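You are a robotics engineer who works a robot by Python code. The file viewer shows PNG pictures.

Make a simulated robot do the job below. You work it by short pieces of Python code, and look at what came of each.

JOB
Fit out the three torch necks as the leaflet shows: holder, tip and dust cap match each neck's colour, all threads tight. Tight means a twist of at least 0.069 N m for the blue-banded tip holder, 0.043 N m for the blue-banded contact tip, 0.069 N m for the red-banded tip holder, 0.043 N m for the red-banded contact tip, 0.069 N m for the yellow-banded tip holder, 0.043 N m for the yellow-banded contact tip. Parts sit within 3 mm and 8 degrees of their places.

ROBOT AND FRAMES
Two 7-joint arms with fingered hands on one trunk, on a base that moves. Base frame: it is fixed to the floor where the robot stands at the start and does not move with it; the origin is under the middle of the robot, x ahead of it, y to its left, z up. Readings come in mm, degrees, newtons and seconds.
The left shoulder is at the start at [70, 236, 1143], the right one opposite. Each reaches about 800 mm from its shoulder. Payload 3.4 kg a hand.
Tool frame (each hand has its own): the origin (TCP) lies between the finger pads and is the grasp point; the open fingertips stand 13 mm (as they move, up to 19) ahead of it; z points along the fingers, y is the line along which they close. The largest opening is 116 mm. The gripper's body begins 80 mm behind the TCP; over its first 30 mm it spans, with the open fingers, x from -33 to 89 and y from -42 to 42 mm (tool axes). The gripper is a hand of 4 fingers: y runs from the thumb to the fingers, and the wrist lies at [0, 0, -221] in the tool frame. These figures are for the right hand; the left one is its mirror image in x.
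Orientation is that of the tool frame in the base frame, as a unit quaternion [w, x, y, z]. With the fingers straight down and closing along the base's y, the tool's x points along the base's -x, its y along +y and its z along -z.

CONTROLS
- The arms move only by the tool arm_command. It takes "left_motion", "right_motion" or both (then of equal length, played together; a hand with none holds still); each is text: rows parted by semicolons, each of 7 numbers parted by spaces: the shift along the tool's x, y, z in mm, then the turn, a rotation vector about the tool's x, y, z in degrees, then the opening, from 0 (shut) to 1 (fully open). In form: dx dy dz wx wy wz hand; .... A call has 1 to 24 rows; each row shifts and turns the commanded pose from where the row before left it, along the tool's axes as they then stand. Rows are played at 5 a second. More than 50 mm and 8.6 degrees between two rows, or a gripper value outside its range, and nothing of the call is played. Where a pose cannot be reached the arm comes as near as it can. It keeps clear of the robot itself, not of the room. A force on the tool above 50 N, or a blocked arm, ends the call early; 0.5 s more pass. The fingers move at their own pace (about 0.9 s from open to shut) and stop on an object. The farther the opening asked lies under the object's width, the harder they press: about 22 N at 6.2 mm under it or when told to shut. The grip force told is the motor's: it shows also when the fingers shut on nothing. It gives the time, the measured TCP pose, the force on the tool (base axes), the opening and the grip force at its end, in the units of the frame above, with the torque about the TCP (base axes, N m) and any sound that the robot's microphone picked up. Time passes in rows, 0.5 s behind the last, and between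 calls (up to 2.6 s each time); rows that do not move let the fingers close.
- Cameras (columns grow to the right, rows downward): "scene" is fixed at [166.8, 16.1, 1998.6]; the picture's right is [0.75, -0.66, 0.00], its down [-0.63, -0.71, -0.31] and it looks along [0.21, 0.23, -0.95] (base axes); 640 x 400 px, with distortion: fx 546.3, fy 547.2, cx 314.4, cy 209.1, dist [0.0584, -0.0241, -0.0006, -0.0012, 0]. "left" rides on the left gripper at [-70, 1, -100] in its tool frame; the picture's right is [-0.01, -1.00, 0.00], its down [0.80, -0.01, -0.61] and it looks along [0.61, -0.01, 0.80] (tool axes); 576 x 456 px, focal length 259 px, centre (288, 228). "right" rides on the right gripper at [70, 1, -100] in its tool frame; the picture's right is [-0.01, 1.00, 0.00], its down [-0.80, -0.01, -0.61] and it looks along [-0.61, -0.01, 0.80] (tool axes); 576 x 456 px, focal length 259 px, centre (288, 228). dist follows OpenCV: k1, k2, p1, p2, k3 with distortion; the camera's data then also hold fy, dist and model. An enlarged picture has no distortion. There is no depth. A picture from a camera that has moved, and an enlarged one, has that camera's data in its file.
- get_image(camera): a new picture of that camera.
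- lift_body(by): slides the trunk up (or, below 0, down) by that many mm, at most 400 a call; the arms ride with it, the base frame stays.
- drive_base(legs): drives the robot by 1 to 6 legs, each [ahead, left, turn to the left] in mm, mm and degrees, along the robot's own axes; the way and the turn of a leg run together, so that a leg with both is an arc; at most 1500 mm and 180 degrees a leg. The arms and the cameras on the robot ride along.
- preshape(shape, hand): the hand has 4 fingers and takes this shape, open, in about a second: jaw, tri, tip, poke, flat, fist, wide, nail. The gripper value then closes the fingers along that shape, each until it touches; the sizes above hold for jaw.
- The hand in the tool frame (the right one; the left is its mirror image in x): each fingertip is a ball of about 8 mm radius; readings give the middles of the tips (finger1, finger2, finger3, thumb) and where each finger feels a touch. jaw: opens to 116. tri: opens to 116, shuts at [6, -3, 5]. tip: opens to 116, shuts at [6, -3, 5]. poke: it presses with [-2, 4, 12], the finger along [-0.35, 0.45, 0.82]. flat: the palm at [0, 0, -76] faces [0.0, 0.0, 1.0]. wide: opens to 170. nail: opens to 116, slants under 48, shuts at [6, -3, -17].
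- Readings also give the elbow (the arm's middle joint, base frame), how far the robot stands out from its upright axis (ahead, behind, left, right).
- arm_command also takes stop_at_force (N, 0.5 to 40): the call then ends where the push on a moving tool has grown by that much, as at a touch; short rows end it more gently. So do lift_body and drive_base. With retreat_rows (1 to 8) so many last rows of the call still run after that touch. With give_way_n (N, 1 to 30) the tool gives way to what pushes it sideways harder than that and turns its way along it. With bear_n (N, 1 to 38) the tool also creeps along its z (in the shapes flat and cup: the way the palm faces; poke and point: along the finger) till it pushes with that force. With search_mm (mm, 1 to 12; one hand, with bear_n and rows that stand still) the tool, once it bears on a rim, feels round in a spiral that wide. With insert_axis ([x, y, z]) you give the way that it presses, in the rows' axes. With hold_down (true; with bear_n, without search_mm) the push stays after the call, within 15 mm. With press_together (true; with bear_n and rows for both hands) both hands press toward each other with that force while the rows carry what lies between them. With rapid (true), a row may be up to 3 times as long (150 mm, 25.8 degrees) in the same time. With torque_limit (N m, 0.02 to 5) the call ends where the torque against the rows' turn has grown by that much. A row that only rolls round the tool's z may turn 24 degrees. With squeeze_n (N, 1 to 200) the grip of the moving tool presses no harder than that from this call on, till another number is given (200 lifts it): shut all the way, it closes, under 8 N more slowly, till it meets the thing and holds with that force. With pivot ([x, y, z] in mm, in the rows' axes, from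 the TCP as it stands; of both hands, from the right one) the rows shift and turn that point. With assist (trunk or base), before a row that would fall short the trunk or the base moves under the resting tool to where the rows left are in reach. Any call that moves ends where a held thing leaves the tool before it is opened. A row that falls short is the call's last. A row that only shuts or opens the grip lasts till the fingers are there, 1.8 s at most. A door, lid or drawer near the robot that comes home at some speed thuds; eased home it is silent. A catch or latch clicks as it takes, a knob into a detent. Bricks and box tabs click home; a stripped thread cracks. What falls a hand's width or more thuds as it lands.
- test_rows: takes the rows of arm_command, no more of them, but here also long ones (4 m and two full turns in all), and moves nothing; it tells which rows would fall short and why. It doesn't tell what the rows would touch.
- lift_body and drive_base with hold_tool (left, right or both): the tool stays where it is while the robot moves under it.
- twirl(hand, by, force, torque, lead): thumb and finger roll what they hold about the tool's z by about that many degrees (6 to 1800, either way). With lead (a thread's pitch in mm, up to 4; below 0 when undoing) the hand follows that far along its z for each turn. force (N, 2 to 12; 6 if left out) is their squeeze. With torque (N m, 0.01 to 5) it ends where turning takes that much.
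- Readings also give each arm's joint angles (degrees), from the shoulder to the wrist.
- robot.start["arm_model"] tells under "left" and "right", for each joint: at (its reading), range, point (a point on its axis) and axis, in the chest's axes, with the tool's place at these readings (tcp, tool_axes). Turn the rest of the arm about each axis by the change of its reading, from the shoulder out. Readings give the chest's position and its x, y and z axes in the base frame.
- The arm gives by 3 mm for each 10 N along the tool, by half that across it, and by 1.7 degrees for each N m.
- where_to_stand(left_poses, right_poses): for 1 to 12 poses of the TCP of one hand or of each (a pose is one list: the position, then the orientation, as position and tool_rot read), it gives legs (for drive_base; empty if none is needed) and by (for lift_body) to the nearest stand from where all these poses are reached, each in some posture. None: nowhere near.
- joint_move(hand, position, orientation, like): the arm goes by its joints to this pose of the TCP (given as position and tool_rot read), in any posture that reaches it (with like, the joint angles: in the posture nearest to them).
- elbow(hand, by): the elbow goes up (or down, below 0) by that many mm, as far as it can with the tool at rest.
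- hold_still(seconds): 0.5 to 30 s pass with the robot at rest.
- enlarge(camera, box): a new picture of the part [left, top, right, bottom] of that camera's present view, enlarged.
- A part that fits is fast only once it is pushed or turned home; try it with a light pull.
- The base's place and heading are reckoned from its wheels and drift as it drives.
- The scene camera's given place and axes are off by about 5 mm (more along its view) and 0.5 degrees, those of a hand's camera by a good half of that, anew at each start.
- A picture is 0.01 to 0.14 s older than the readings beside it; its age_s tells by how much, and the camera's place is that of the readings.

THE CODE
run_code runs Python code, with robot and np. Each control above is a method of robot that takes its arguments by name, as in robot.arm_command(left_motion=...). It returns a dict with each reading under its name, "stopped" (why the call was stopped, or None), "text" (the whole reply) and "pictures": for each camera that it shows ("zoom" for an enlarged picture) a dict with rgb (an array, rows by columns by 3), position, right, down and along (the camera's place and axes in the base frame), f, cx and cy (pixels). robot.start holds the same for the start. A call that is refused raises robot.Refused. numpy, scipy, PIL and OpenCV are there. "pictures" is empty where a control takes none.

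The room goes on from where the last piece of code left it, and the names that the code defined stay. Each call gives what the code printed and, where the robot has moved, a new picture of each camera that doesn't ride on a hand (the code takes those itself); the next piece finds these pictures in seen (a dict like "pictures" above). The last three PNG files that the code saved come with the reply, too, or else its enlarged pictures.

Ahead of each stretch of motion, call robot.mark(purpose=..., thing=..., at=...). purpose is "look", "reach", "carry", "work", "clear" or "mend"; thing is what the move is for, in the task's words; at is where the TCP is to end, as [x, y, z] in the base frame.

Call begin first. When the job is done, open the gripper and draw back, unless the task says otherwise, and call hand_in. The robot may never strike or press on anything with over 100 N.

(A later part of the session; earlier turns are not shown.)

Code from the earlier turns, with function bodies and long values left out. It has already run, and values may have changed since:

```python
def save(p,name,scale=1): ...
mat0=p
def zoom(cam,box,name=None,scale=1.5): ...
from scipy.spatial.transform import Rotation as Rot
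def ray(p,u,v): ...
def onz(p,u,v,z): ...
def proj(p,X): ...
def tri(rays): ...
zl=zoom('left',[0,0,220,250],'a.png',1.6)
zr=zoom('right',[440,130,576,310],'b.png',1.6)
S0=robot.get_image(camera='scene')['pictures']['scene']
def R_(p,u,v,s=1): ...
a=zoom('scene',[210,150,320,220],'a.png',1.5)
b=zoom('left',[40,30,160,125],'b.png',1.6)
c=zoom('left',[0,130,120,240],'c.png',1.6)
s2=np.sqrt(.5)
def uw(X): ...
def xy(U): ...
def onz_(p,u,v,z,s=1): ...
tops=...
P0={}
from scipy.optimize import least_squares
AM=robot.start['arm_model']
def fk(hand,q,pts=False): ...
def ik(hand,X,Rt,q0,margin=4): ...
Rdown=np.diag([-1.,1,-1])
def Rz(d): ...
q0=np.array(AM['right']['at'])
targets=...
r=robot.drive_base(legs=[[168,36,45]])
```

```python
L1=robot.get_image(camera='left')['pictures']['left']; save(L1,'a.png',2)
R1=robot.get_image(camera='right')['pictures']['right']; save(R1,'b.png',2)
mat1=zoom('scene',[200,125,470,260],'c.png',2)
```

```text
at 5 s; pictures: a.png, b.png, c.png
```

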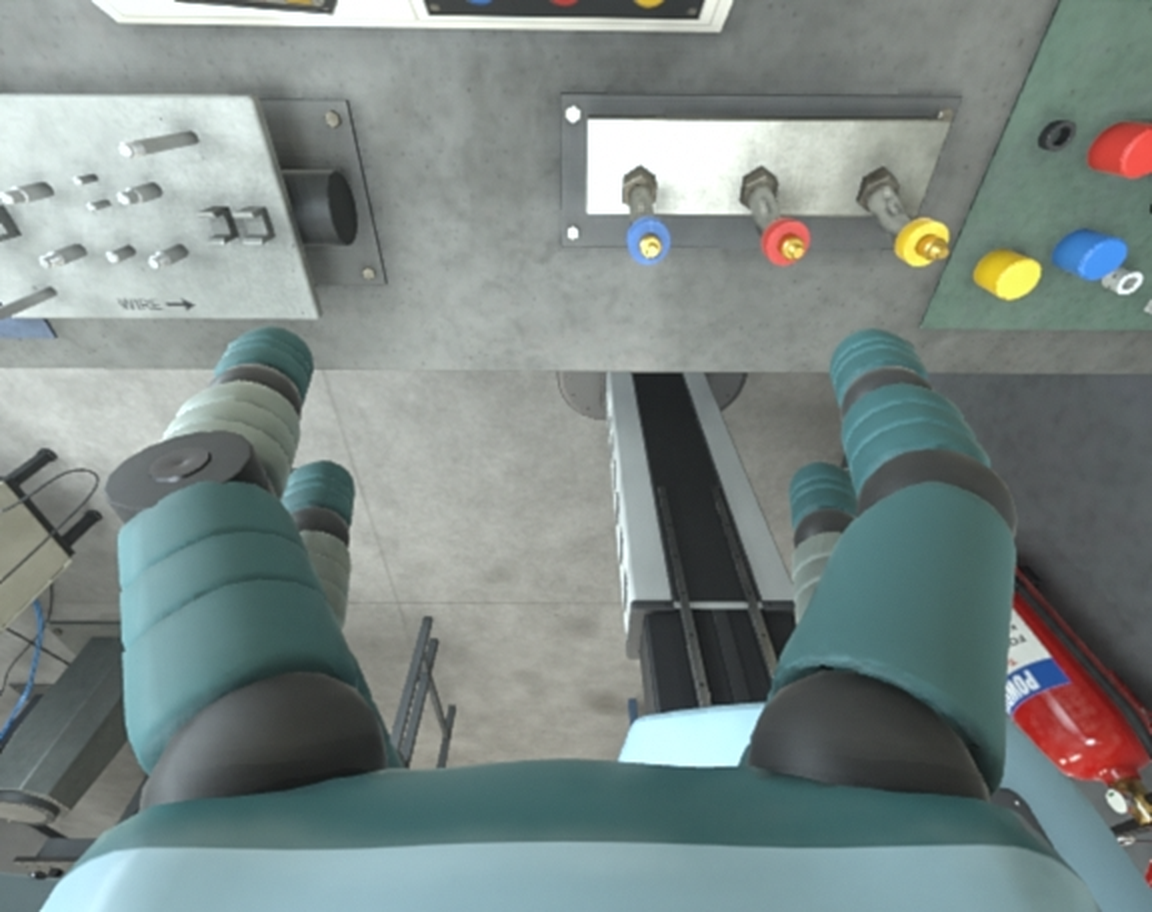

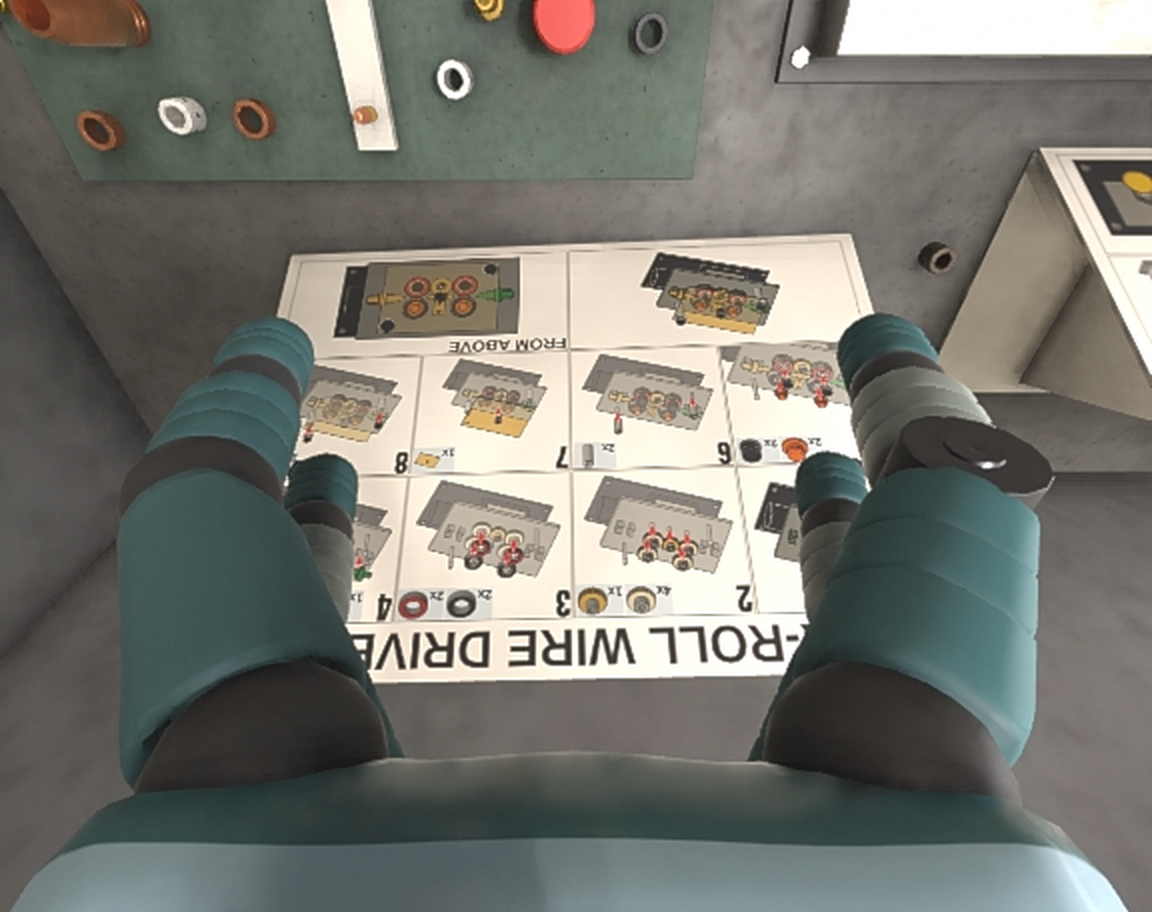

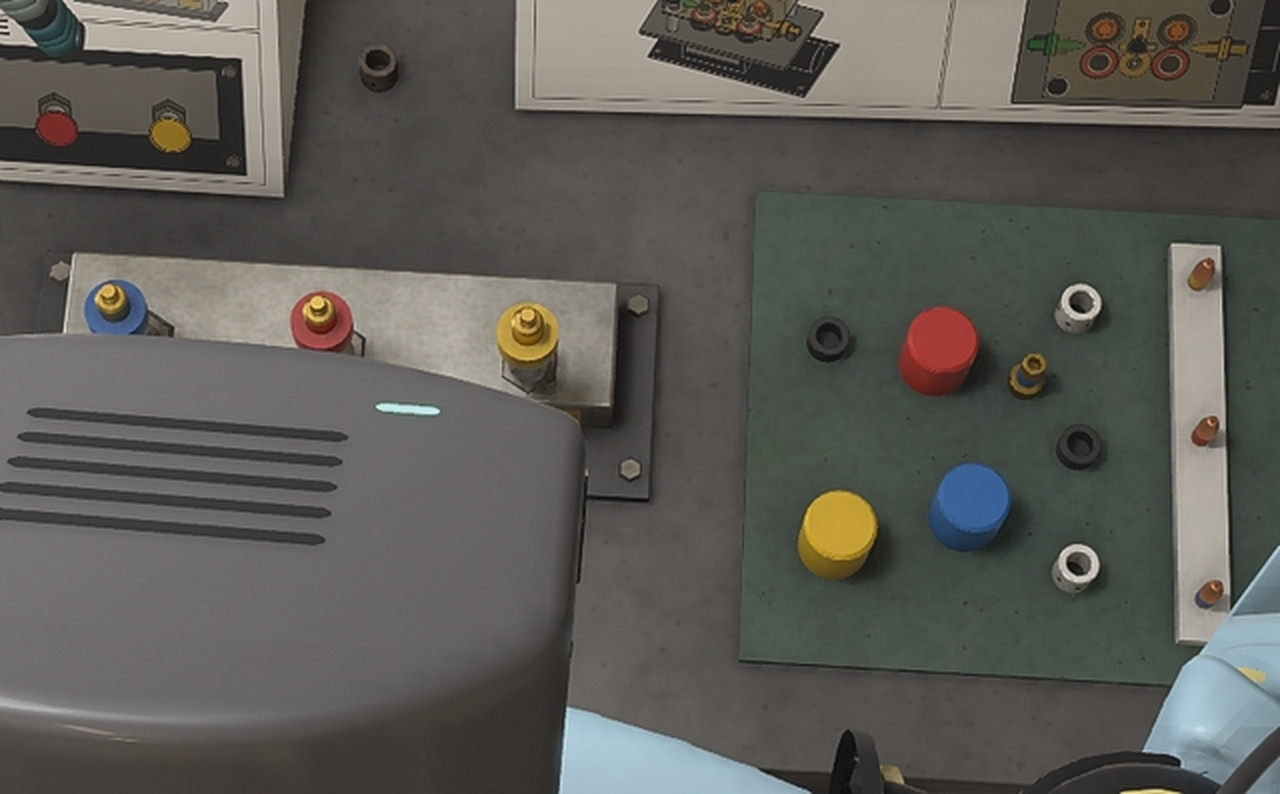

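```python
L1a=zoom('left',[290,40,490,150],'a.png',2)
R1a=zoom('right',[0,0,150,100],'b.png',2)
R1b=zoom('right',[150,0,420,110],'c.png',2)
S1n=zoom('scene',[210,155,330,200])
S1m=zoom('scene',[355,145,470,250])
```

```text
at 5 s; pictures: a.png, b.png, c.png
```

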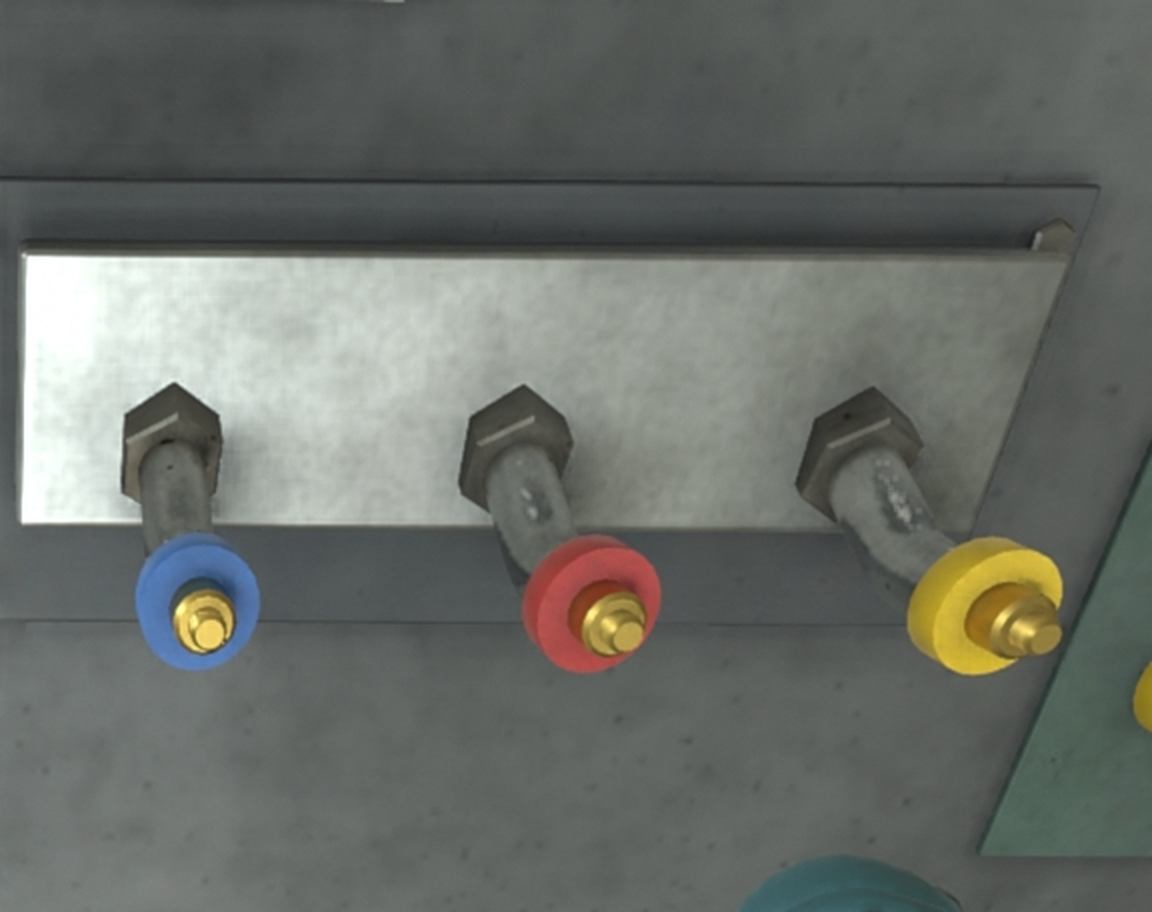

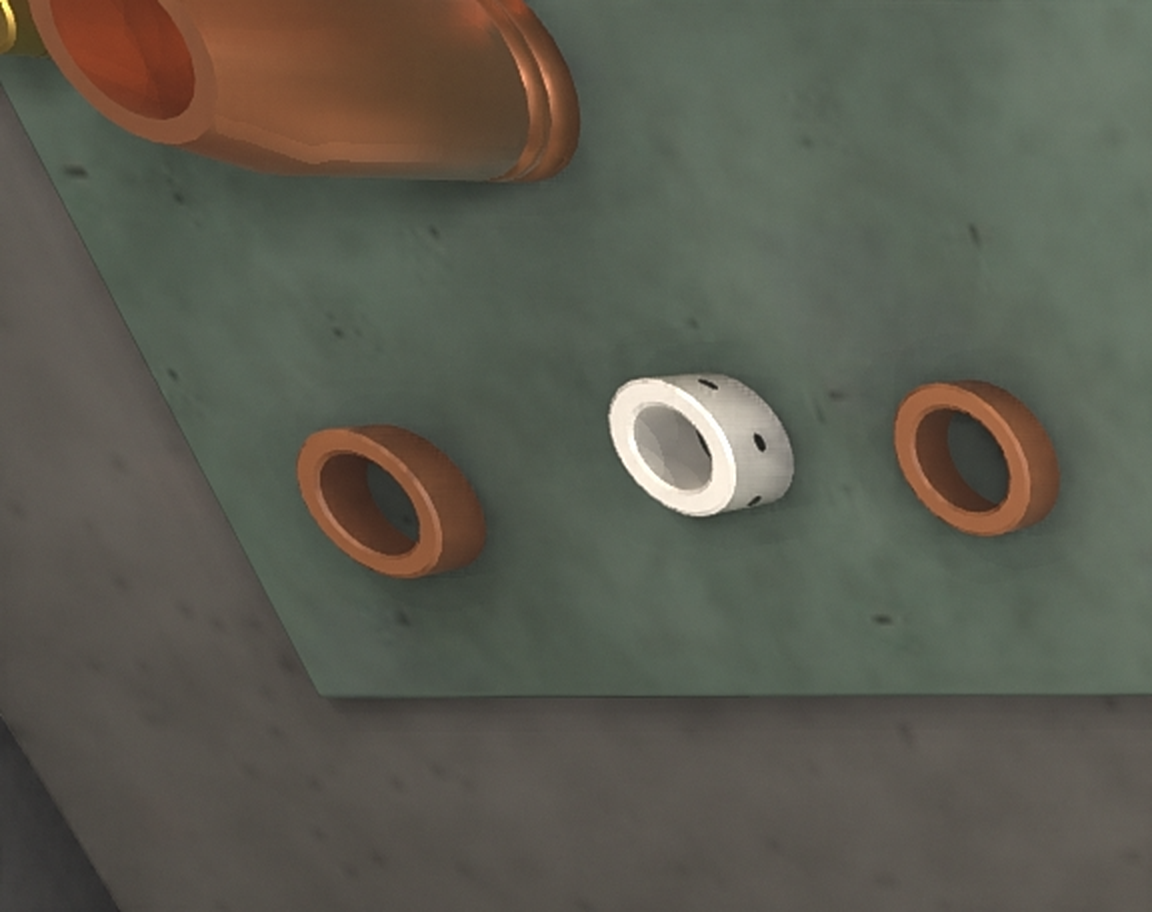

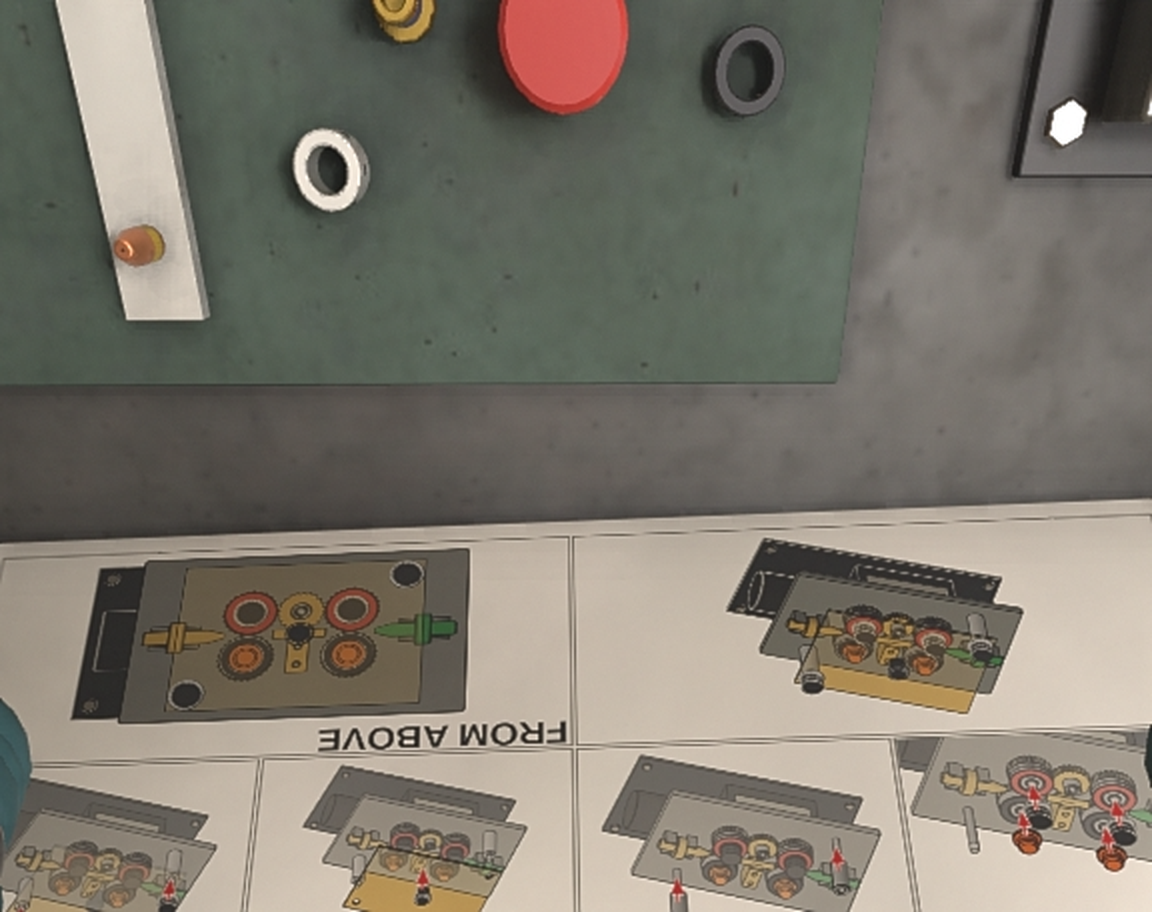

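```python
def T(*obs):
    X,e=tri([R_(*o) for o in obs]); return uw(X),e
print('studB',T((L1a,210,634,2),(c,70,648,1.6)),T((L1a,210,634,2),(mat1,109,291,2)))
print('studR',T((L1a,629,635,2),(c,251,257,1.6)),T((L1a,629,635,2),(mat1,318,303,2)))
print('studY',T((L1a,1045,639,2),(b,282,420,1.6)),T((L1a,1045,639,2),(mat1,528,315,2)))
print('brownB',T((R1a,369,503,2),(mat0,750,149,1.5)))
print('whiteB',T((R1a,672,447,2),(mat0,642,150,1.5)))
print('brownA',T((R1a,961,458,2),(mat0,553,148,1.5)))
print('matcorner',T((R1a,320,695,2),(mat0,806,107,1.5)),T((R1b,836,382,2),(mat1,756,192,2)))
print('whiteA',T((R1b,327,170,2),(mat0,298,164,1.5)), T((R1b,327,170,2),(mat1,1080,301,2)))
print('tipY',T((R1b,123,249,2),(mat0,417,131,1.5)),T((R1b,123,249,2),(zr,880,610,1.6)))
print('blackC',T((R1b,750,70,2),(mat1,829,334,2)),T((R1b,750,70,2),(L1,1060,135,2)))
print('plate corner',T((R1b,1013,177,2),(L1a,1099,187,2)),T((R1b,1013,177,2),(mat1,659,285,2)))
print('mat near corner',T((L1a,980,855,2),(mat1,739,661,2)),T((L1a,980,855,2),(zl,849,198,1.6)))
print('leaflet top',T((R1,372,683,2),(S0,1043,16,2)), 'bottom',T((R1,291,254,2),(S0,975,271,2)),T((R1,850,235,2),(S0,618,263,2)))
```

```text
studB (array([-96.3 , 542.01, 966.67]), [0.57, 0.57]) (array([-100.38,  539.63,  967.13]), [4.29, 4.29])
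studR (array([ -6.66, 542.03, 966.58]), [0.52, 0.52]) (array([-11.22, 539.8 , 968.72]), [4.14, 4.14])
studY (array([ 82.99, 541.73, 966.43]), [0.87, 0.87]) (array([ 77.62, 539.62, 969.32]), [3.5, 3.5])
brownB (array([565.66, 630.69, 853.63]), [2.6, 2.6])
whiteB (array([508.4 , 623.63, 860.43]), [2.71, 2.71])
brownA (array([467.04, 625.97, 852.1 ]), [3.8, 3.8])
matcorner (array([599.4 , 659.98, 843.55]), [1.85, 1.85]) (array([182.52, 674.96, 800.2 ]), [2.87, 2.87])
whiteA (array([339.42, 610.04, 844.7 ]), [4.61, 4.61]) (array([339.26, 610.05, 844.17]), [4.87, 4.87])
tipY (array([395.75, 625.44, 863.57]), [4.41, 4.41]) (array([404.47, 627.56, 854.34]), [0.9, 0.9])
blackC (array([220.25, 590.8 , 826.05]), [3.92, 3.92]) (array([224.71, 590.21, 833.5 ]), [0.85, 0.85])
plate corner (array([143.68, 614.63, 826.08]), [0.33, 0.33]) (array([136.19, 617.43, 809.93]), [3.11, 3.11])
mat near corner (array([182.27, 429.81, 828.55]), [4.01, 4.01]) (array([187.73, 432.62, 826.46]), [1.5, 1.5])
leaflet top (array([ 440.99,  899.91, 1060.28]), [40.09, 40.09]) bottom (array([468.91, 704.81, 857.68]), [2.16, 2.16]) (array([ 57.48, 713.62, 805.38]), [0.94, 0.94])
at 5 s; pictures: none, as the robot has not moved
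```

```python
robot.mark(purpose='reach',thing='brown insulating ring',at=list(xy([490,492,900])))
r=robot.preshape(shape='tip',hand='right'); ST=r; print(r['text'])
R2=robot.get_image(camera='right')['pictures']['right']; save(R2,'a.png',2)
zoom('scene',[370,20,490,120],'b.png',2)
```

```text
t: 5.7
left_position: [298.1, 503.2, 1195.7]
left_tool_rot: [-0.001, -0.38, 0.925, -0.001]
left_force: [0.3, 0.1, 0.2]
left_ft_torque: [0.02, 0.0, 0.04]
left_grip_width: 115.8
left_gripper_force: 0.0
left_shape: jaw
left_fingertips: [[-18.9, 66.0, 5.2], [18.8, 65.8, 5.6], [19.1, -66.0, 5.5], [-19.4, -66.2, 5.5]]
left_joint angles: [91.0, 47.5, -62.9, 113.0, -77.7, 115.1, -21.6]
left_elbow: [35.0, 584.6, 1284.7]
right_position: [668.1, 284.7, 1132.2]
right_tool_rot: [0.0, -0.381, 0.925, 0.0]
right_force: [-0.9, -0.4, 0.4]
right_ft_torque: [-0.02, 0.0, 0.0]
right_grip_width: 115.8
right_gripper_force: 0.1
right_shape: tip
right_fingertips: [[19.4, 66.1, 4.9], [-18.7, 65.6, 4.5], [-18.3, -66.7, 4.6], [19.2, -66.0, 4.7]]
right_joint angles: [75.7, 42.3, -54.4, 90.3, 78.4, -115.4, -47.9]
right_elbow: [624.0, 6.7, 1228.6]
trunk travel left (down, up): [-774.0, 166.0]
robot x, y, heading: [134.7, 92.6, 44.7]
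stands out: [564.0, 263.0, 493.0, 480.0]
chest position: [139.4, 96.2, 1267.0]
chest axes: [[0.7105, 0.7037, -0.0031], [-0.7037, 0.7105, 0.0], [0.0022, 0.0021, 1.0]]
at 6 s; pictures: scene, a.png, b.png
```

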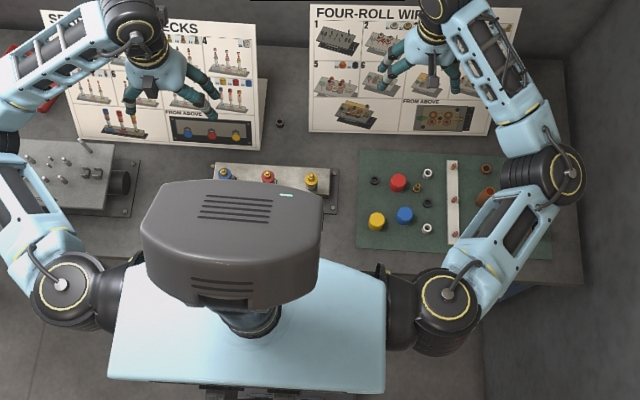

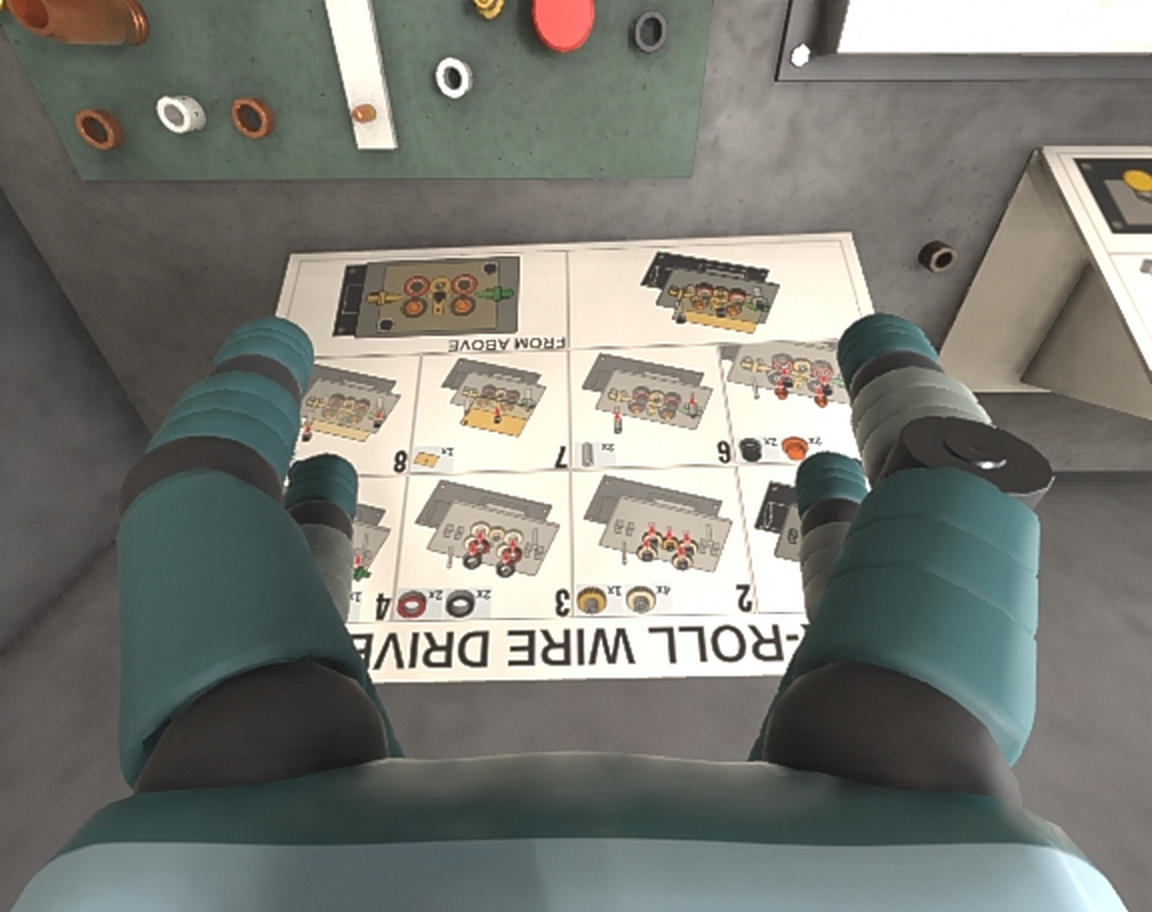

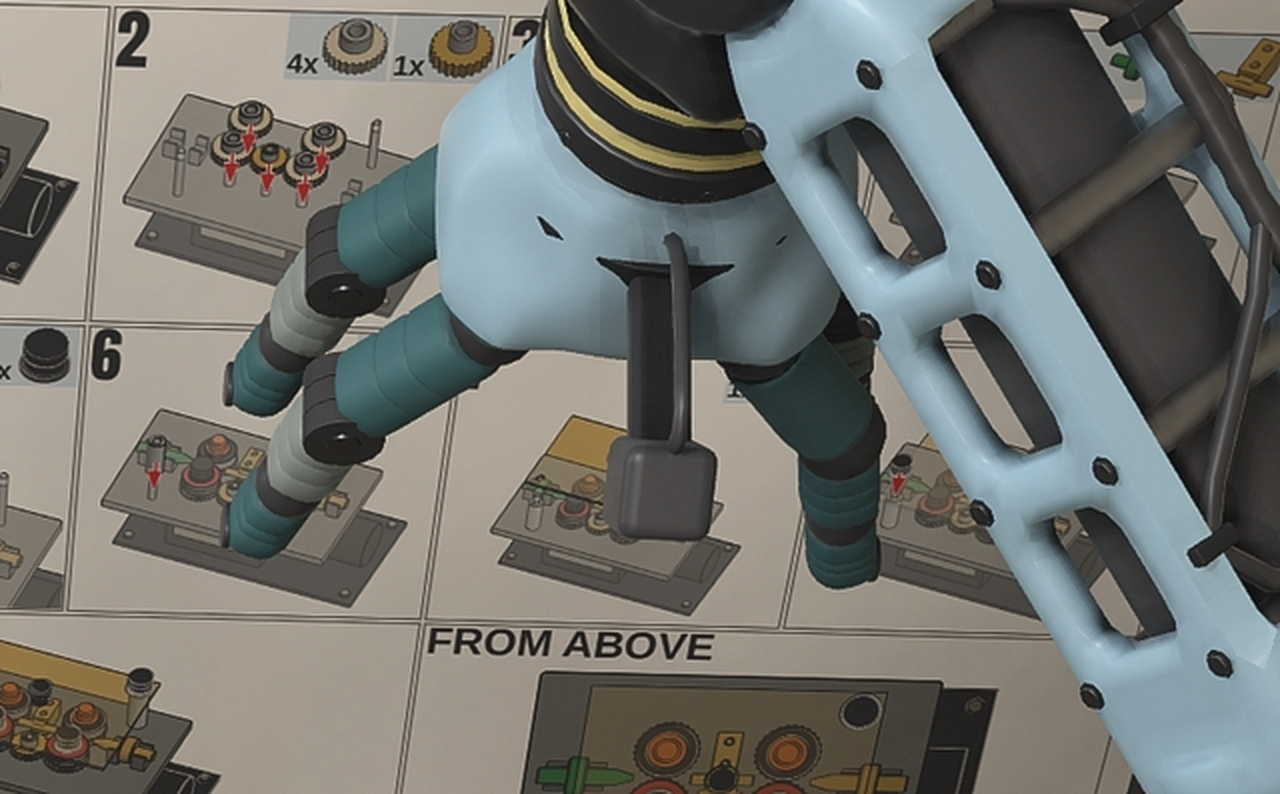

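```python
M_uw=np.array([[s2,-s2,0],[s2,s2,0],[0,0,1]])  # base -> table axes
def q2R(q): return Rot.from_quat([q[1],q[2],q[3],q[0]]).as_matrix()
def pose(hand,r=None):
    r=r or ST; return np.array(r[hand+'_position'],float),q2R(r[hand+'_tool_rot'])
def RD(yaw=0): return Rz(45+yaw)@Rdown
def smooth_path(P,rad=40):
    P=[np.array(p,float) for p in P]; out=[P[0]]
    for i in range(1,len(P)-1):
        a,b_,c_=P[i-1],P[i],P[i+1]; la=np.linalg.norm(b_-a); lc=np.linalg.norm(c_-b_)
        ra=min(rad,la*.5); rc=min(rad,lc*.5)
        s=b_+(a-b_)/la*ra; e=b_+(c_-b_)/lc*rc
        for t in np.linspace(0,1,12): out.append((1-t)**2*s+2*t*(1-t)*b_+t*t*e)
    out.append(P[-1]); out=np.array(out)
    d=np.r_[0,np.cumsum(np.linalg.norm(np.diff(out,axis=0),axis=1))]
    return out,d
def profile(n,ease=True):
    v=np.ones(n)
    if ease and n>=3:
        v[0]=.5; v[-1]=.35
        if n>=6: v[1]=.85; v[-2]=.7
    return np.r_[0,np.cumsum(v)]/v.sum()
def plan(hand,way,R1=None,g0=None,g1=None,n=None,step=46,rad=40,rs=(0,1),gs=(0,1),start=None,ease=True):
    X0,R0=start or pose(hand); R1=R0 if R1 is None else R1
    pts,d=smooth_path([X0]+list(way),rad); rv=Rot.from_matrix(R0.T@R1).as_rotvec(); ang=np.degrees(np.linalg.norm(rv))
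    if n is None:
        n=1
        while True:
            s=profile(n,ease); m=np.diff(s).max()
            if m*d[-1]<=step and np.diff(np.clip((s-rs[0])/(rs[1]-rs[0]),0,1)).max()*ang<=8.3: break
            n+=1
    s=profile(n,ease); rows=[]; Xp,Rp=X0,R0
    for t in s[1:]:
        X=np.array([np.interp(t*d[-1],d,pts[:,k]) for k in range(3)])
        R=R0@Rot.from_rotvec(rv*np.clip((t-rs[0])/(rs[1]-rs[0]),0,1)).as_matrix()
        g=g0+(g1-g0)*np.clip((t-gs[0])/(gs[1]-gs[0]),0,1)
        rows.append(np.r_[Rp.T@(X-Xp),np.degrees(Rot.from_matrix(Rp.T@R).as_rotvec()),g]); Xp,Rp=X,R
    return rows
def txt(rows): return '; '.join(' '.join('%.3f'%v for v in r[:6])+' %.4f'%r[6] for r in rows)
az=np.radians(25); th=np.radians(35)
h=xy([np.cos(az),np.sin(az),0]); zt=h*np.sin(th)+np.array([0,0,-np.cos(th)]); xt=h*np.cos(th)+np.array([0,0,np.sin(th)])
RL=np.c_[xt,np.cross(zt,xt),zt]
rowsL=plan('left',[xy([-235,470,1110]),xy([-235,440,1005])],RL,1,1,rad=70)
n=len(rowsL); print(n)
rowsR=plan('right',[xy([480,500,1010]),xy([493,490,935])],RD(0),1,36/116,n=n,rad=70)
t=robot.test_rows(left_motion=txt(rowsL),right_motion=txt(rowsR)); print(t['text'])
Xc=np.array(ST['chest position']); Rc=np.array(ST['chest axes']).T
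print(ik('left',Rc.T@(xy([-235,440,1005])-Xc),Rc.T@RL,np.array(ST['left_joint angles'])))
```

```text
16
left hand would fall short: row 14, 16 (row 14: joint 4 at its end (1 is at the shoulder); short by 18.0 mm and 8.0 degrees; the last pose is in reach with the trunk moved by 50.0 mm; with assist the robot looks for a place from which the rows are in reach)
left fingertips at the last pose, as now bent (base frame): [[109.0, 419.0, 991.0], [138.0, 408.0, 1013.0], [183.0, 532.0, 1013.0], [154.0, 543.0, 991.0]]
right fingertips at the last pose, as now bent (base frame): [[634.0, 30.0, 931.0], [661.0, 57.0, 931.0], [755.0, -36.0, 931.0], [728.0, -63.0, 931.0]]
(array([ 30.5 , 120.33, -65.76, 140.  , -45.55,  31.73,  12.85]), np.float64(18.72857837869026))
at 6 s; pictures: scene
```

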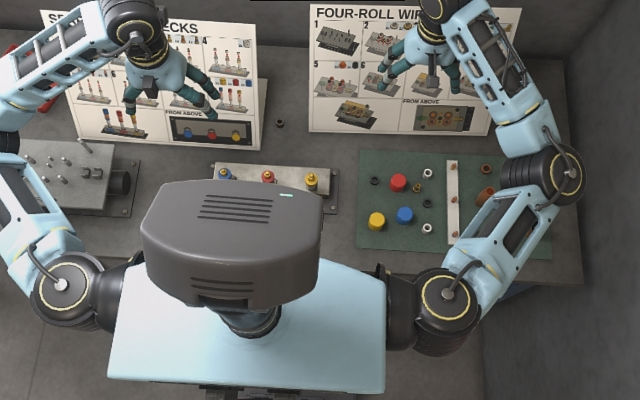

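```python
az=np.radians(21); th=np.radians(35)
h=xy([np.cos(az),np.sin(az),0]); zt=h*np.sin(th)+np.array([0,0,-np.cos(th)]); xt=h*np.cos(th)+np.array([0,0,np.sin(th)])
RL=np.c_[xt,np.cross(zt,xt),zt]
rowsL=plan('left',[xy([-270,490,1110]),xy([-275,455,1000])],RL,1,1,rad=70)
n=len(rowsL); print(n)
rowsR=plan('right',[xy([480,500,1010]),xy([493,490,945])],RD(0),1,36/116,n=n,rad=70)
t=robot.test_rows(left_motion=txt(rowsL),right_motion=txt(rowsR)); print(t['text'])
print(ik('left',Rc.T@(xy([-275,455,1000])-Xc),Rc.T@RL,np.array(ST['left_joint angles'])))
if 'fall short' not in t['text'] or 'no row' in t['text']:
    robot.mark(purpose='reach',thing='brown insulating ring (left hand goes aside, facing the necks)',at=list(xy([493,490,945])))
    ST=robot.arm_command(left_motion=txt(rowsL),right_motion=txt(rowsR)); print(ST['text'])
    R3=robot.get_image(camera='right')['pictures']['right']; save(R3,'a.png',2)
    L3=robot.get_image(camera='left')['pictures']['left']; save(L3,'b.png',2)
```

```text
16
every row is in reach
left fingertips at the last pose, as now bent (base frame): [[87.0, 461.0, 986.0], [116.0, 448.0, 1008.0], [169.0, 569.0, 1008.0], [141.0, 581.0, 986.0]]
right fingertips at the last pose, as now bent (base frame): [[634.0, 30.0, 941.0], [661.0, 57.0, 941.0], [754.0, -36.0, 941.0], [728.0, -63.0, 941.0]]
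(array([  77.53,  118.68, -100.19,  135.93,  -67.47,   52.15,   23.18]), np.float64(0.0050274399677121525))
t: 9.8
left_position: [126.9, 517.3, 1000.9]
left_tool_rot: [0.061, 0.932, -0.201, 0.296]
left_force: [0.4, -0.3, 0.6]
left_ft_torque: [0.01, 0.01, -0.05]
left_grip_width: 115.8
left_gripper_force: 0.1
left_shape: jaw
left_fingertips: [[-18.9, 66.0, 5.2], [18.8, 65.8, 5.6], [19.1, -66.0, 5.5], [-19.4, -66.2, 5.5]]
left_joint angles: [68.6, 118.7, -93.4, 136.2, -63.7, 48.6, 20.5]
left_elbow: [-225.9, 417.7, 1302.7]
right_position: [695.8, -3.7, 947.1]
right_tool_rot: [0.0, -0.382, 0.924, 0.0]
right_force: [-0.8, 0.5, 0.3]
right_ft_torque: [-0.03, 0.0, 0.02]
right_grip_width: 35.0
right_gripper_force: 0.0
right_shape: tip
right_fingertips: [[18.9, 25.2, 4.8], [-19.2, 25.8, 5.1], [-19.3, -26.0, 4.9], [18.1, -25.7, 5.5]]
right_joint angles: [51.3, 101.6, -74.5, 115.6, 86.7, -66.6, -74.2]
right_elbow: [533.2, -230.7, 1290.6]
left joints allow a turn about the tool's z of: [200.0, -230.0]
right joints allow a turn about the tool's z of: [240.0, -90.0]
trunk travel left (down, up): [-774.0, 166.0]
robot x, y, heading: [134.7, 92.6, 44.7]
stands out: [373.0, 263.0, 548.0, 568.0]
chest position: [136.6, 93.4, 1266.0]
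chest axes: [[0.7105, 0.7037, -0.0008], [-0.7037, 0.7105, 0.0002], [0.0007, 0.0004, 1.0]]
at 10 s; pictures: scene, a.png, b.png
```

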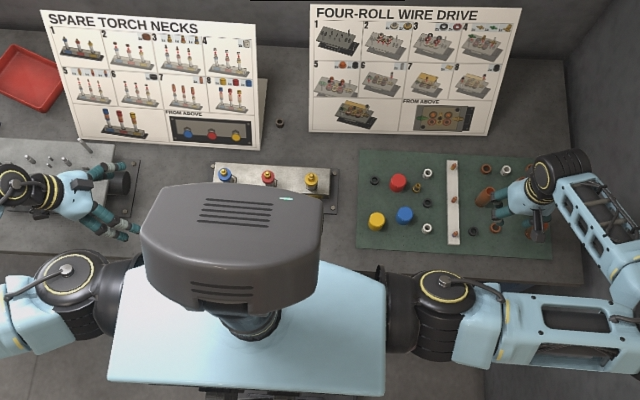

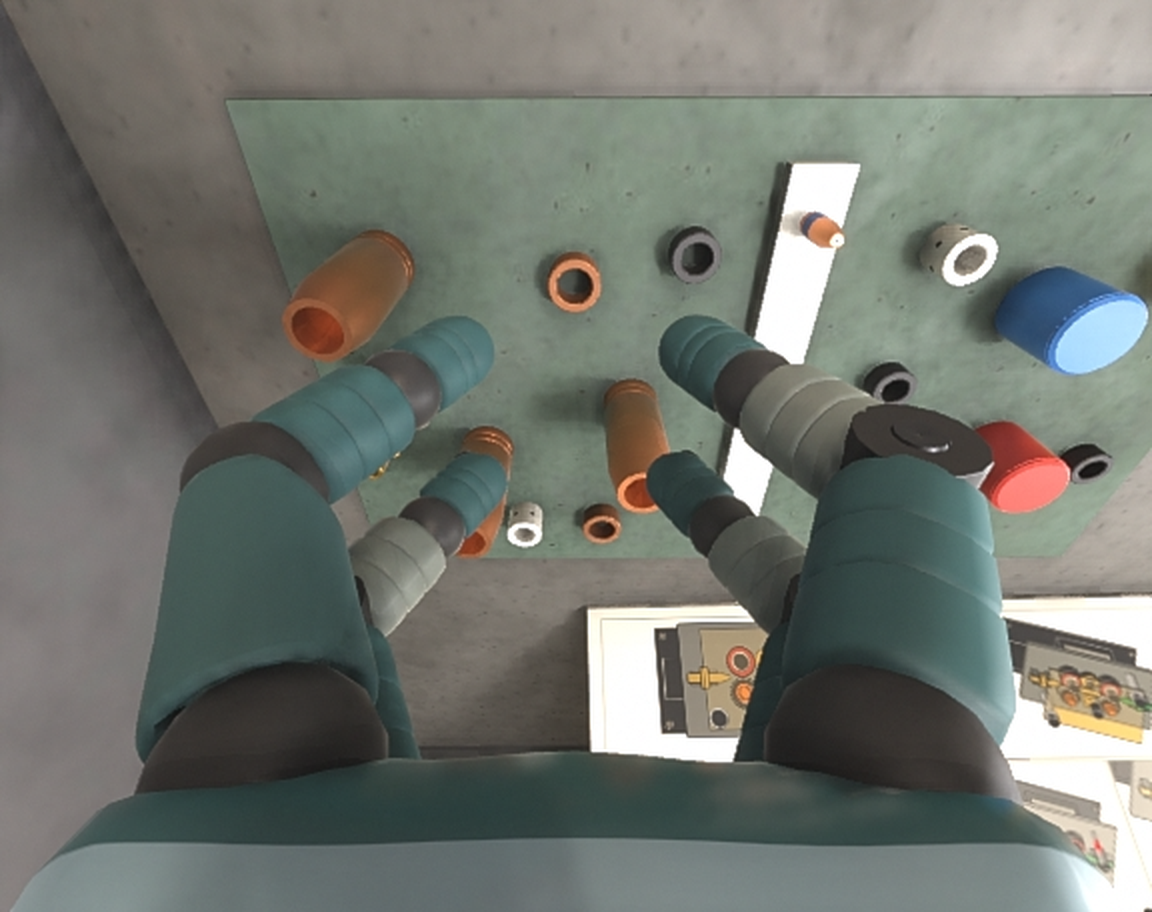

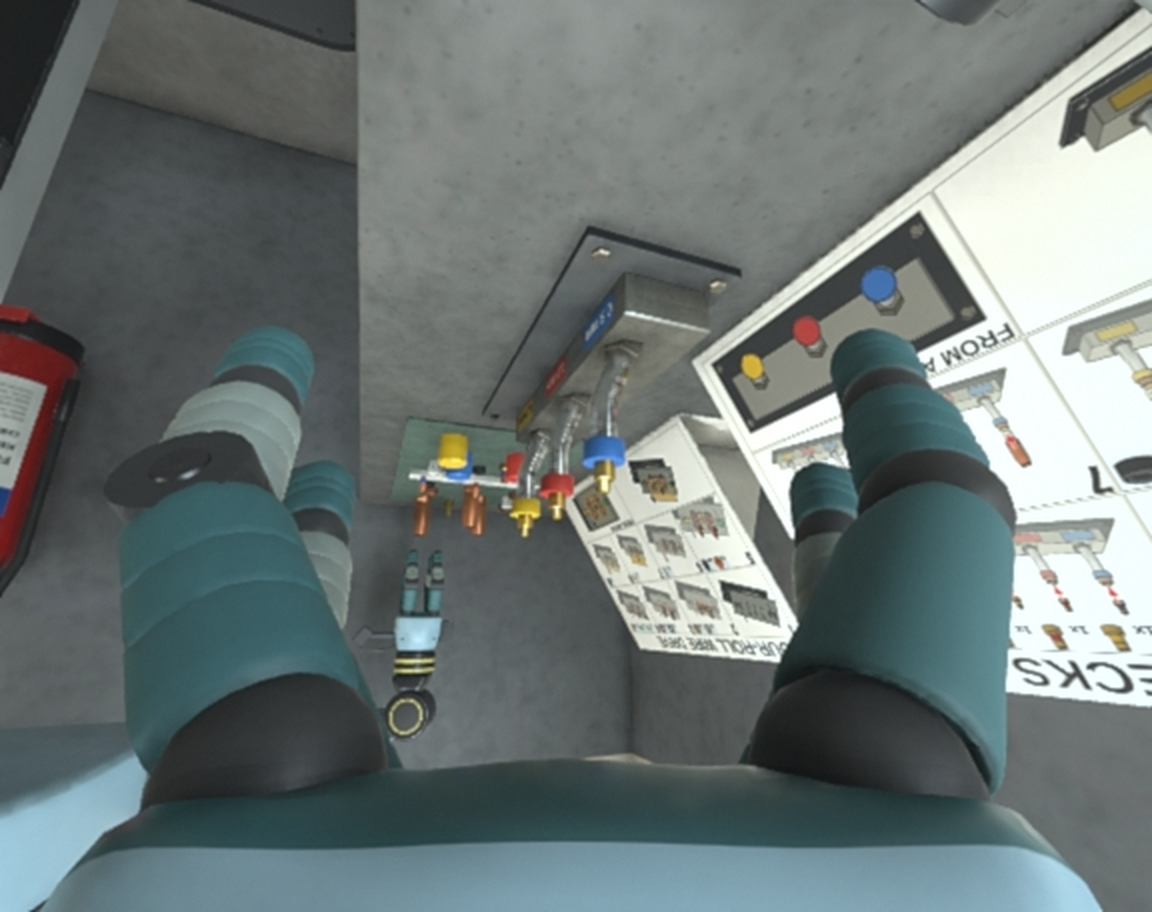

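```python
def rot180(p):
    q=dict(p); H,W=p['rgb'].shape[:2]; q['rgb']=np.ascontiguousarray(p['rgb'][::-1,::-1]); q['right']=-np.array(p['right']); q['down']=-np.array(p['down']); q['cx']=W-1-p['cx']; q['cy']=H-1-p['cy']; return q
ST3=ST
R3a=zoom('right',[250,100,370,195],'a.png',2)
R3f=zoom('right',[190,140,390,290],'b.png',2)
L3a=rot180(zoom('left',[240,200,336,276])); save(L3a,'c.png',2)
print(R3a['position'],R3['position'],R3a['f'],R3a['cx'],R3a['cy'])
X,R=pose('right'); print(R.T@(R3['position']-X),R.T@R3['right'],R.T@R3['down'],R.T@R3['along'])
X,R=pose('right',robot.start); p=robot.start['pictures']['right']; print(R.T@(p['position']-X),R.T@p['right'],R.T@p['down'],R.T@p['along'])
```

```text
[ 644.7  -53.1 1044.1] [ 644.7  -53.1 1044.1] 1243.6 182.4 614.4
[ 71.07   1.11 -97.  ] [-0.01  1.    0.  ] [-0.8  -0.01 -0.6 ] [-0.6  -0.01  0.8 ]
[ 69.2   0.5 -97.6] [-0.01  1.    0.  ] [-0.8  -0.01 -0.61] [-0.61 -0.01  0.8 ]
at 10 s; pictures: a.png, b.png, c.png
```

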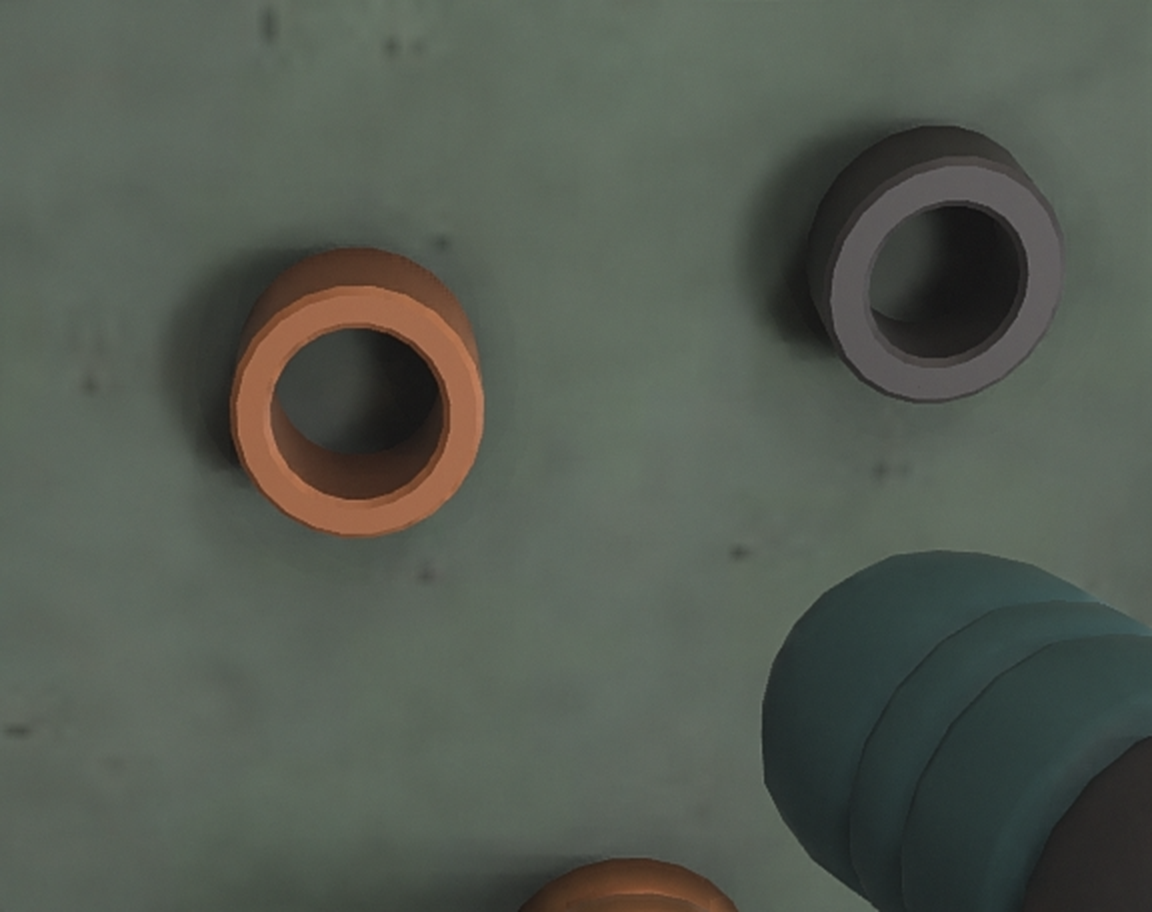

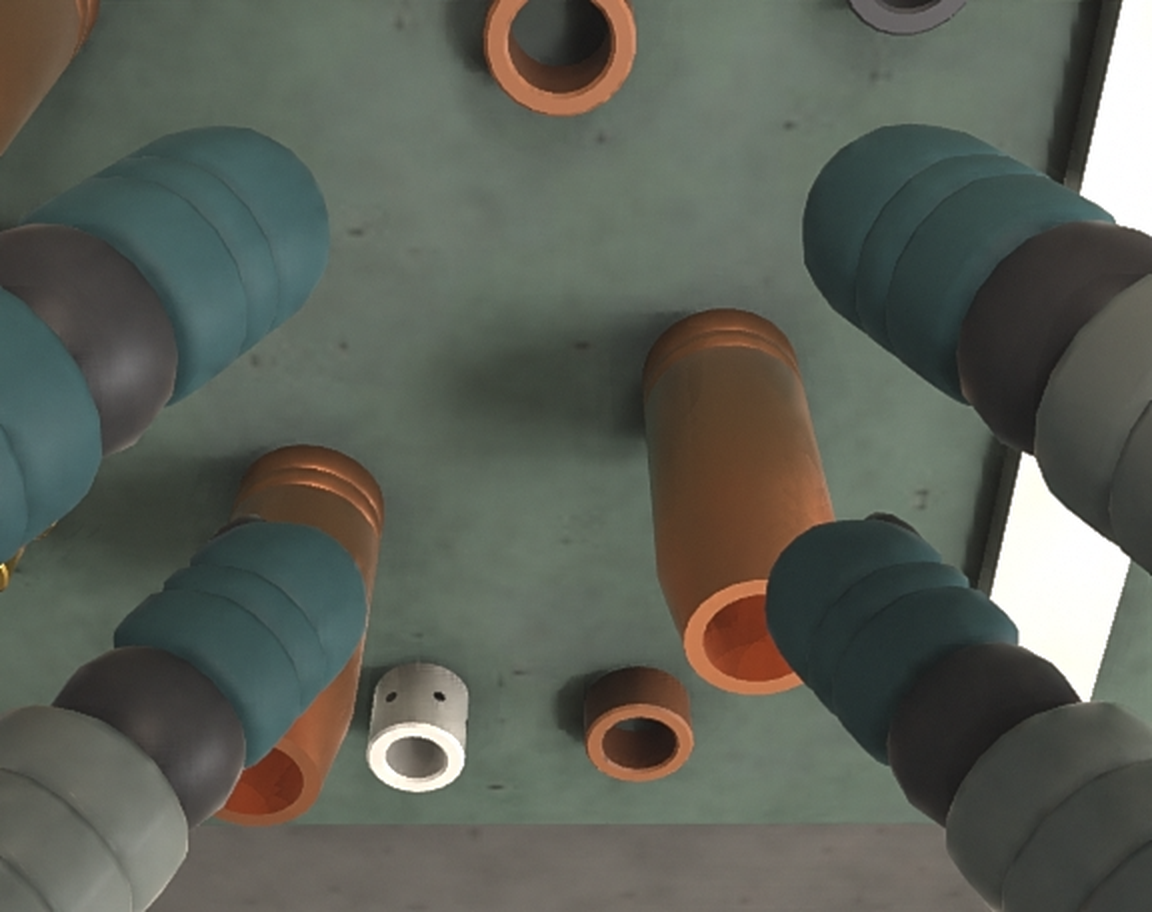

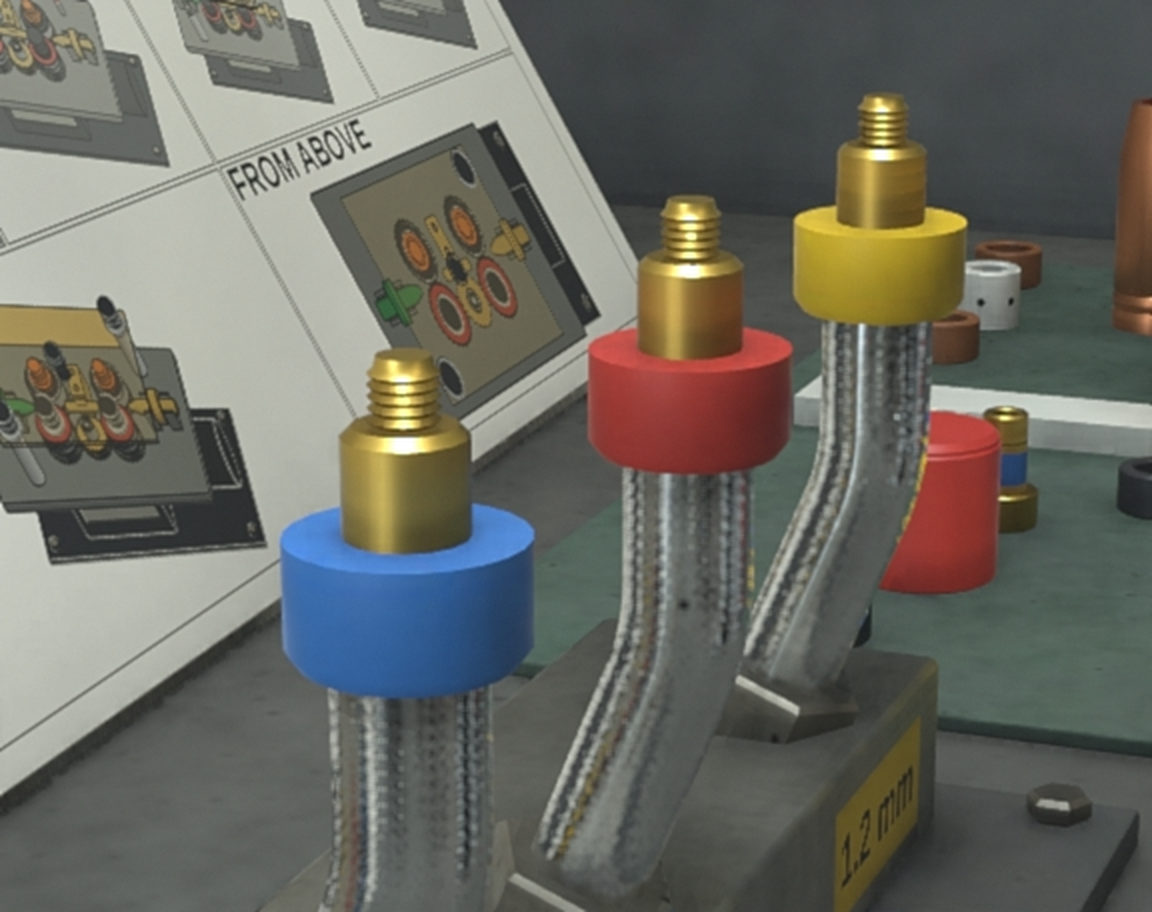

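```python
r=robot.get_image(camera='right'); print(r.keys()); print(r['text'])
for p,st in [(R1,None),(R2,None),(R3,ST3)]:
    print(p['position'],p['right'],p['down'],p['along'])
np.set_printoptions(precision=4)
X,R=pose('right'); print(R.T@(R3['position']-X),R.T@R3['right'],R.T@R3['down'],R.T@R3['along'])
X,R=pose('left'); print(R.T@(L3['position']-X),R.T@L3['right'],R.T@L3['down'],R.T@L3['along'])
X,R=pose('left',robot.start); p=robot.start['pictures']['left']; print(R.T@(p['position']-X),R.T@p['right'],R.T@p['down'],R.T@p['along'])
print(ST['right_position'],ST['right_tool_rot'],ST['right_fingertips'])
Xc=np.array(ST['chest position']); Rc=np.array(ST['chest axes']).T
print(Xc+Rc@fk('right',ST['right_joint angles'])[0], xy([493,490,945]), Xc+Rc@fk('left',ST['left_joint angles'])[0],xy([-275,455,1000]))
np.set_printoptions(precision=2)
```

```text
dict_keys(['stopped', 'text', 'taken', 'pictures'])
taken
[ 616.8  235.9 1231.7] [-0.7   0.72 -0.  ] [0.57 0.56 0.6 ] [ 0.43  0.42 -0.8 ]
[ 617.5  236.5 1230.5] [-0.7   0.72 -0.  ] [0.57 0.56 0.61] [ 0.43  0.42 -0.8 ]
[ 644.7  -53.1 1044.1] [-0.7   0.72 -0.  ] [0.57 0.56 0.6 ] [ 0.43  0.42 -0.8 ]
[ 71.0658   1.1058 -97.    ] [-0.0107  0.9999  0.    ] [-0.7964 -0.0085 -0.6048] [-0.6047 -0.0066  0.7964]
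[ -67.7053    3.0205 -100.3412] [-0.0115 -0.9999 -0.002 ] [ 0.7965 -0.0079 -0.6045] [ 0.6046 -0.0084  0.7966]
[-73.      -0.6994 -99.6988] [-0.0092 -1.      0.002 ] [ 0.7938 -0.0085 -0.6081] [ 0.608  -0.004   0.7939]
[695.8, -3.7, 947.1] [0.0, -0.382, 0.924, 0.0] [[18.9, 25.2, 4.8], [-19.2, 25.8, 5.1], [-19.3, -26.0, 4.9], [18.1, -25.7, 5.5]]
[692.8738  -6.085  946.3612] [695.086   -2.1213 945.    ] [ 124.1069  513.4571 1001.4811] [ 127.2792  516.188  1000.    ]
at 10 s; pictures: none, as the robot has not moved
```

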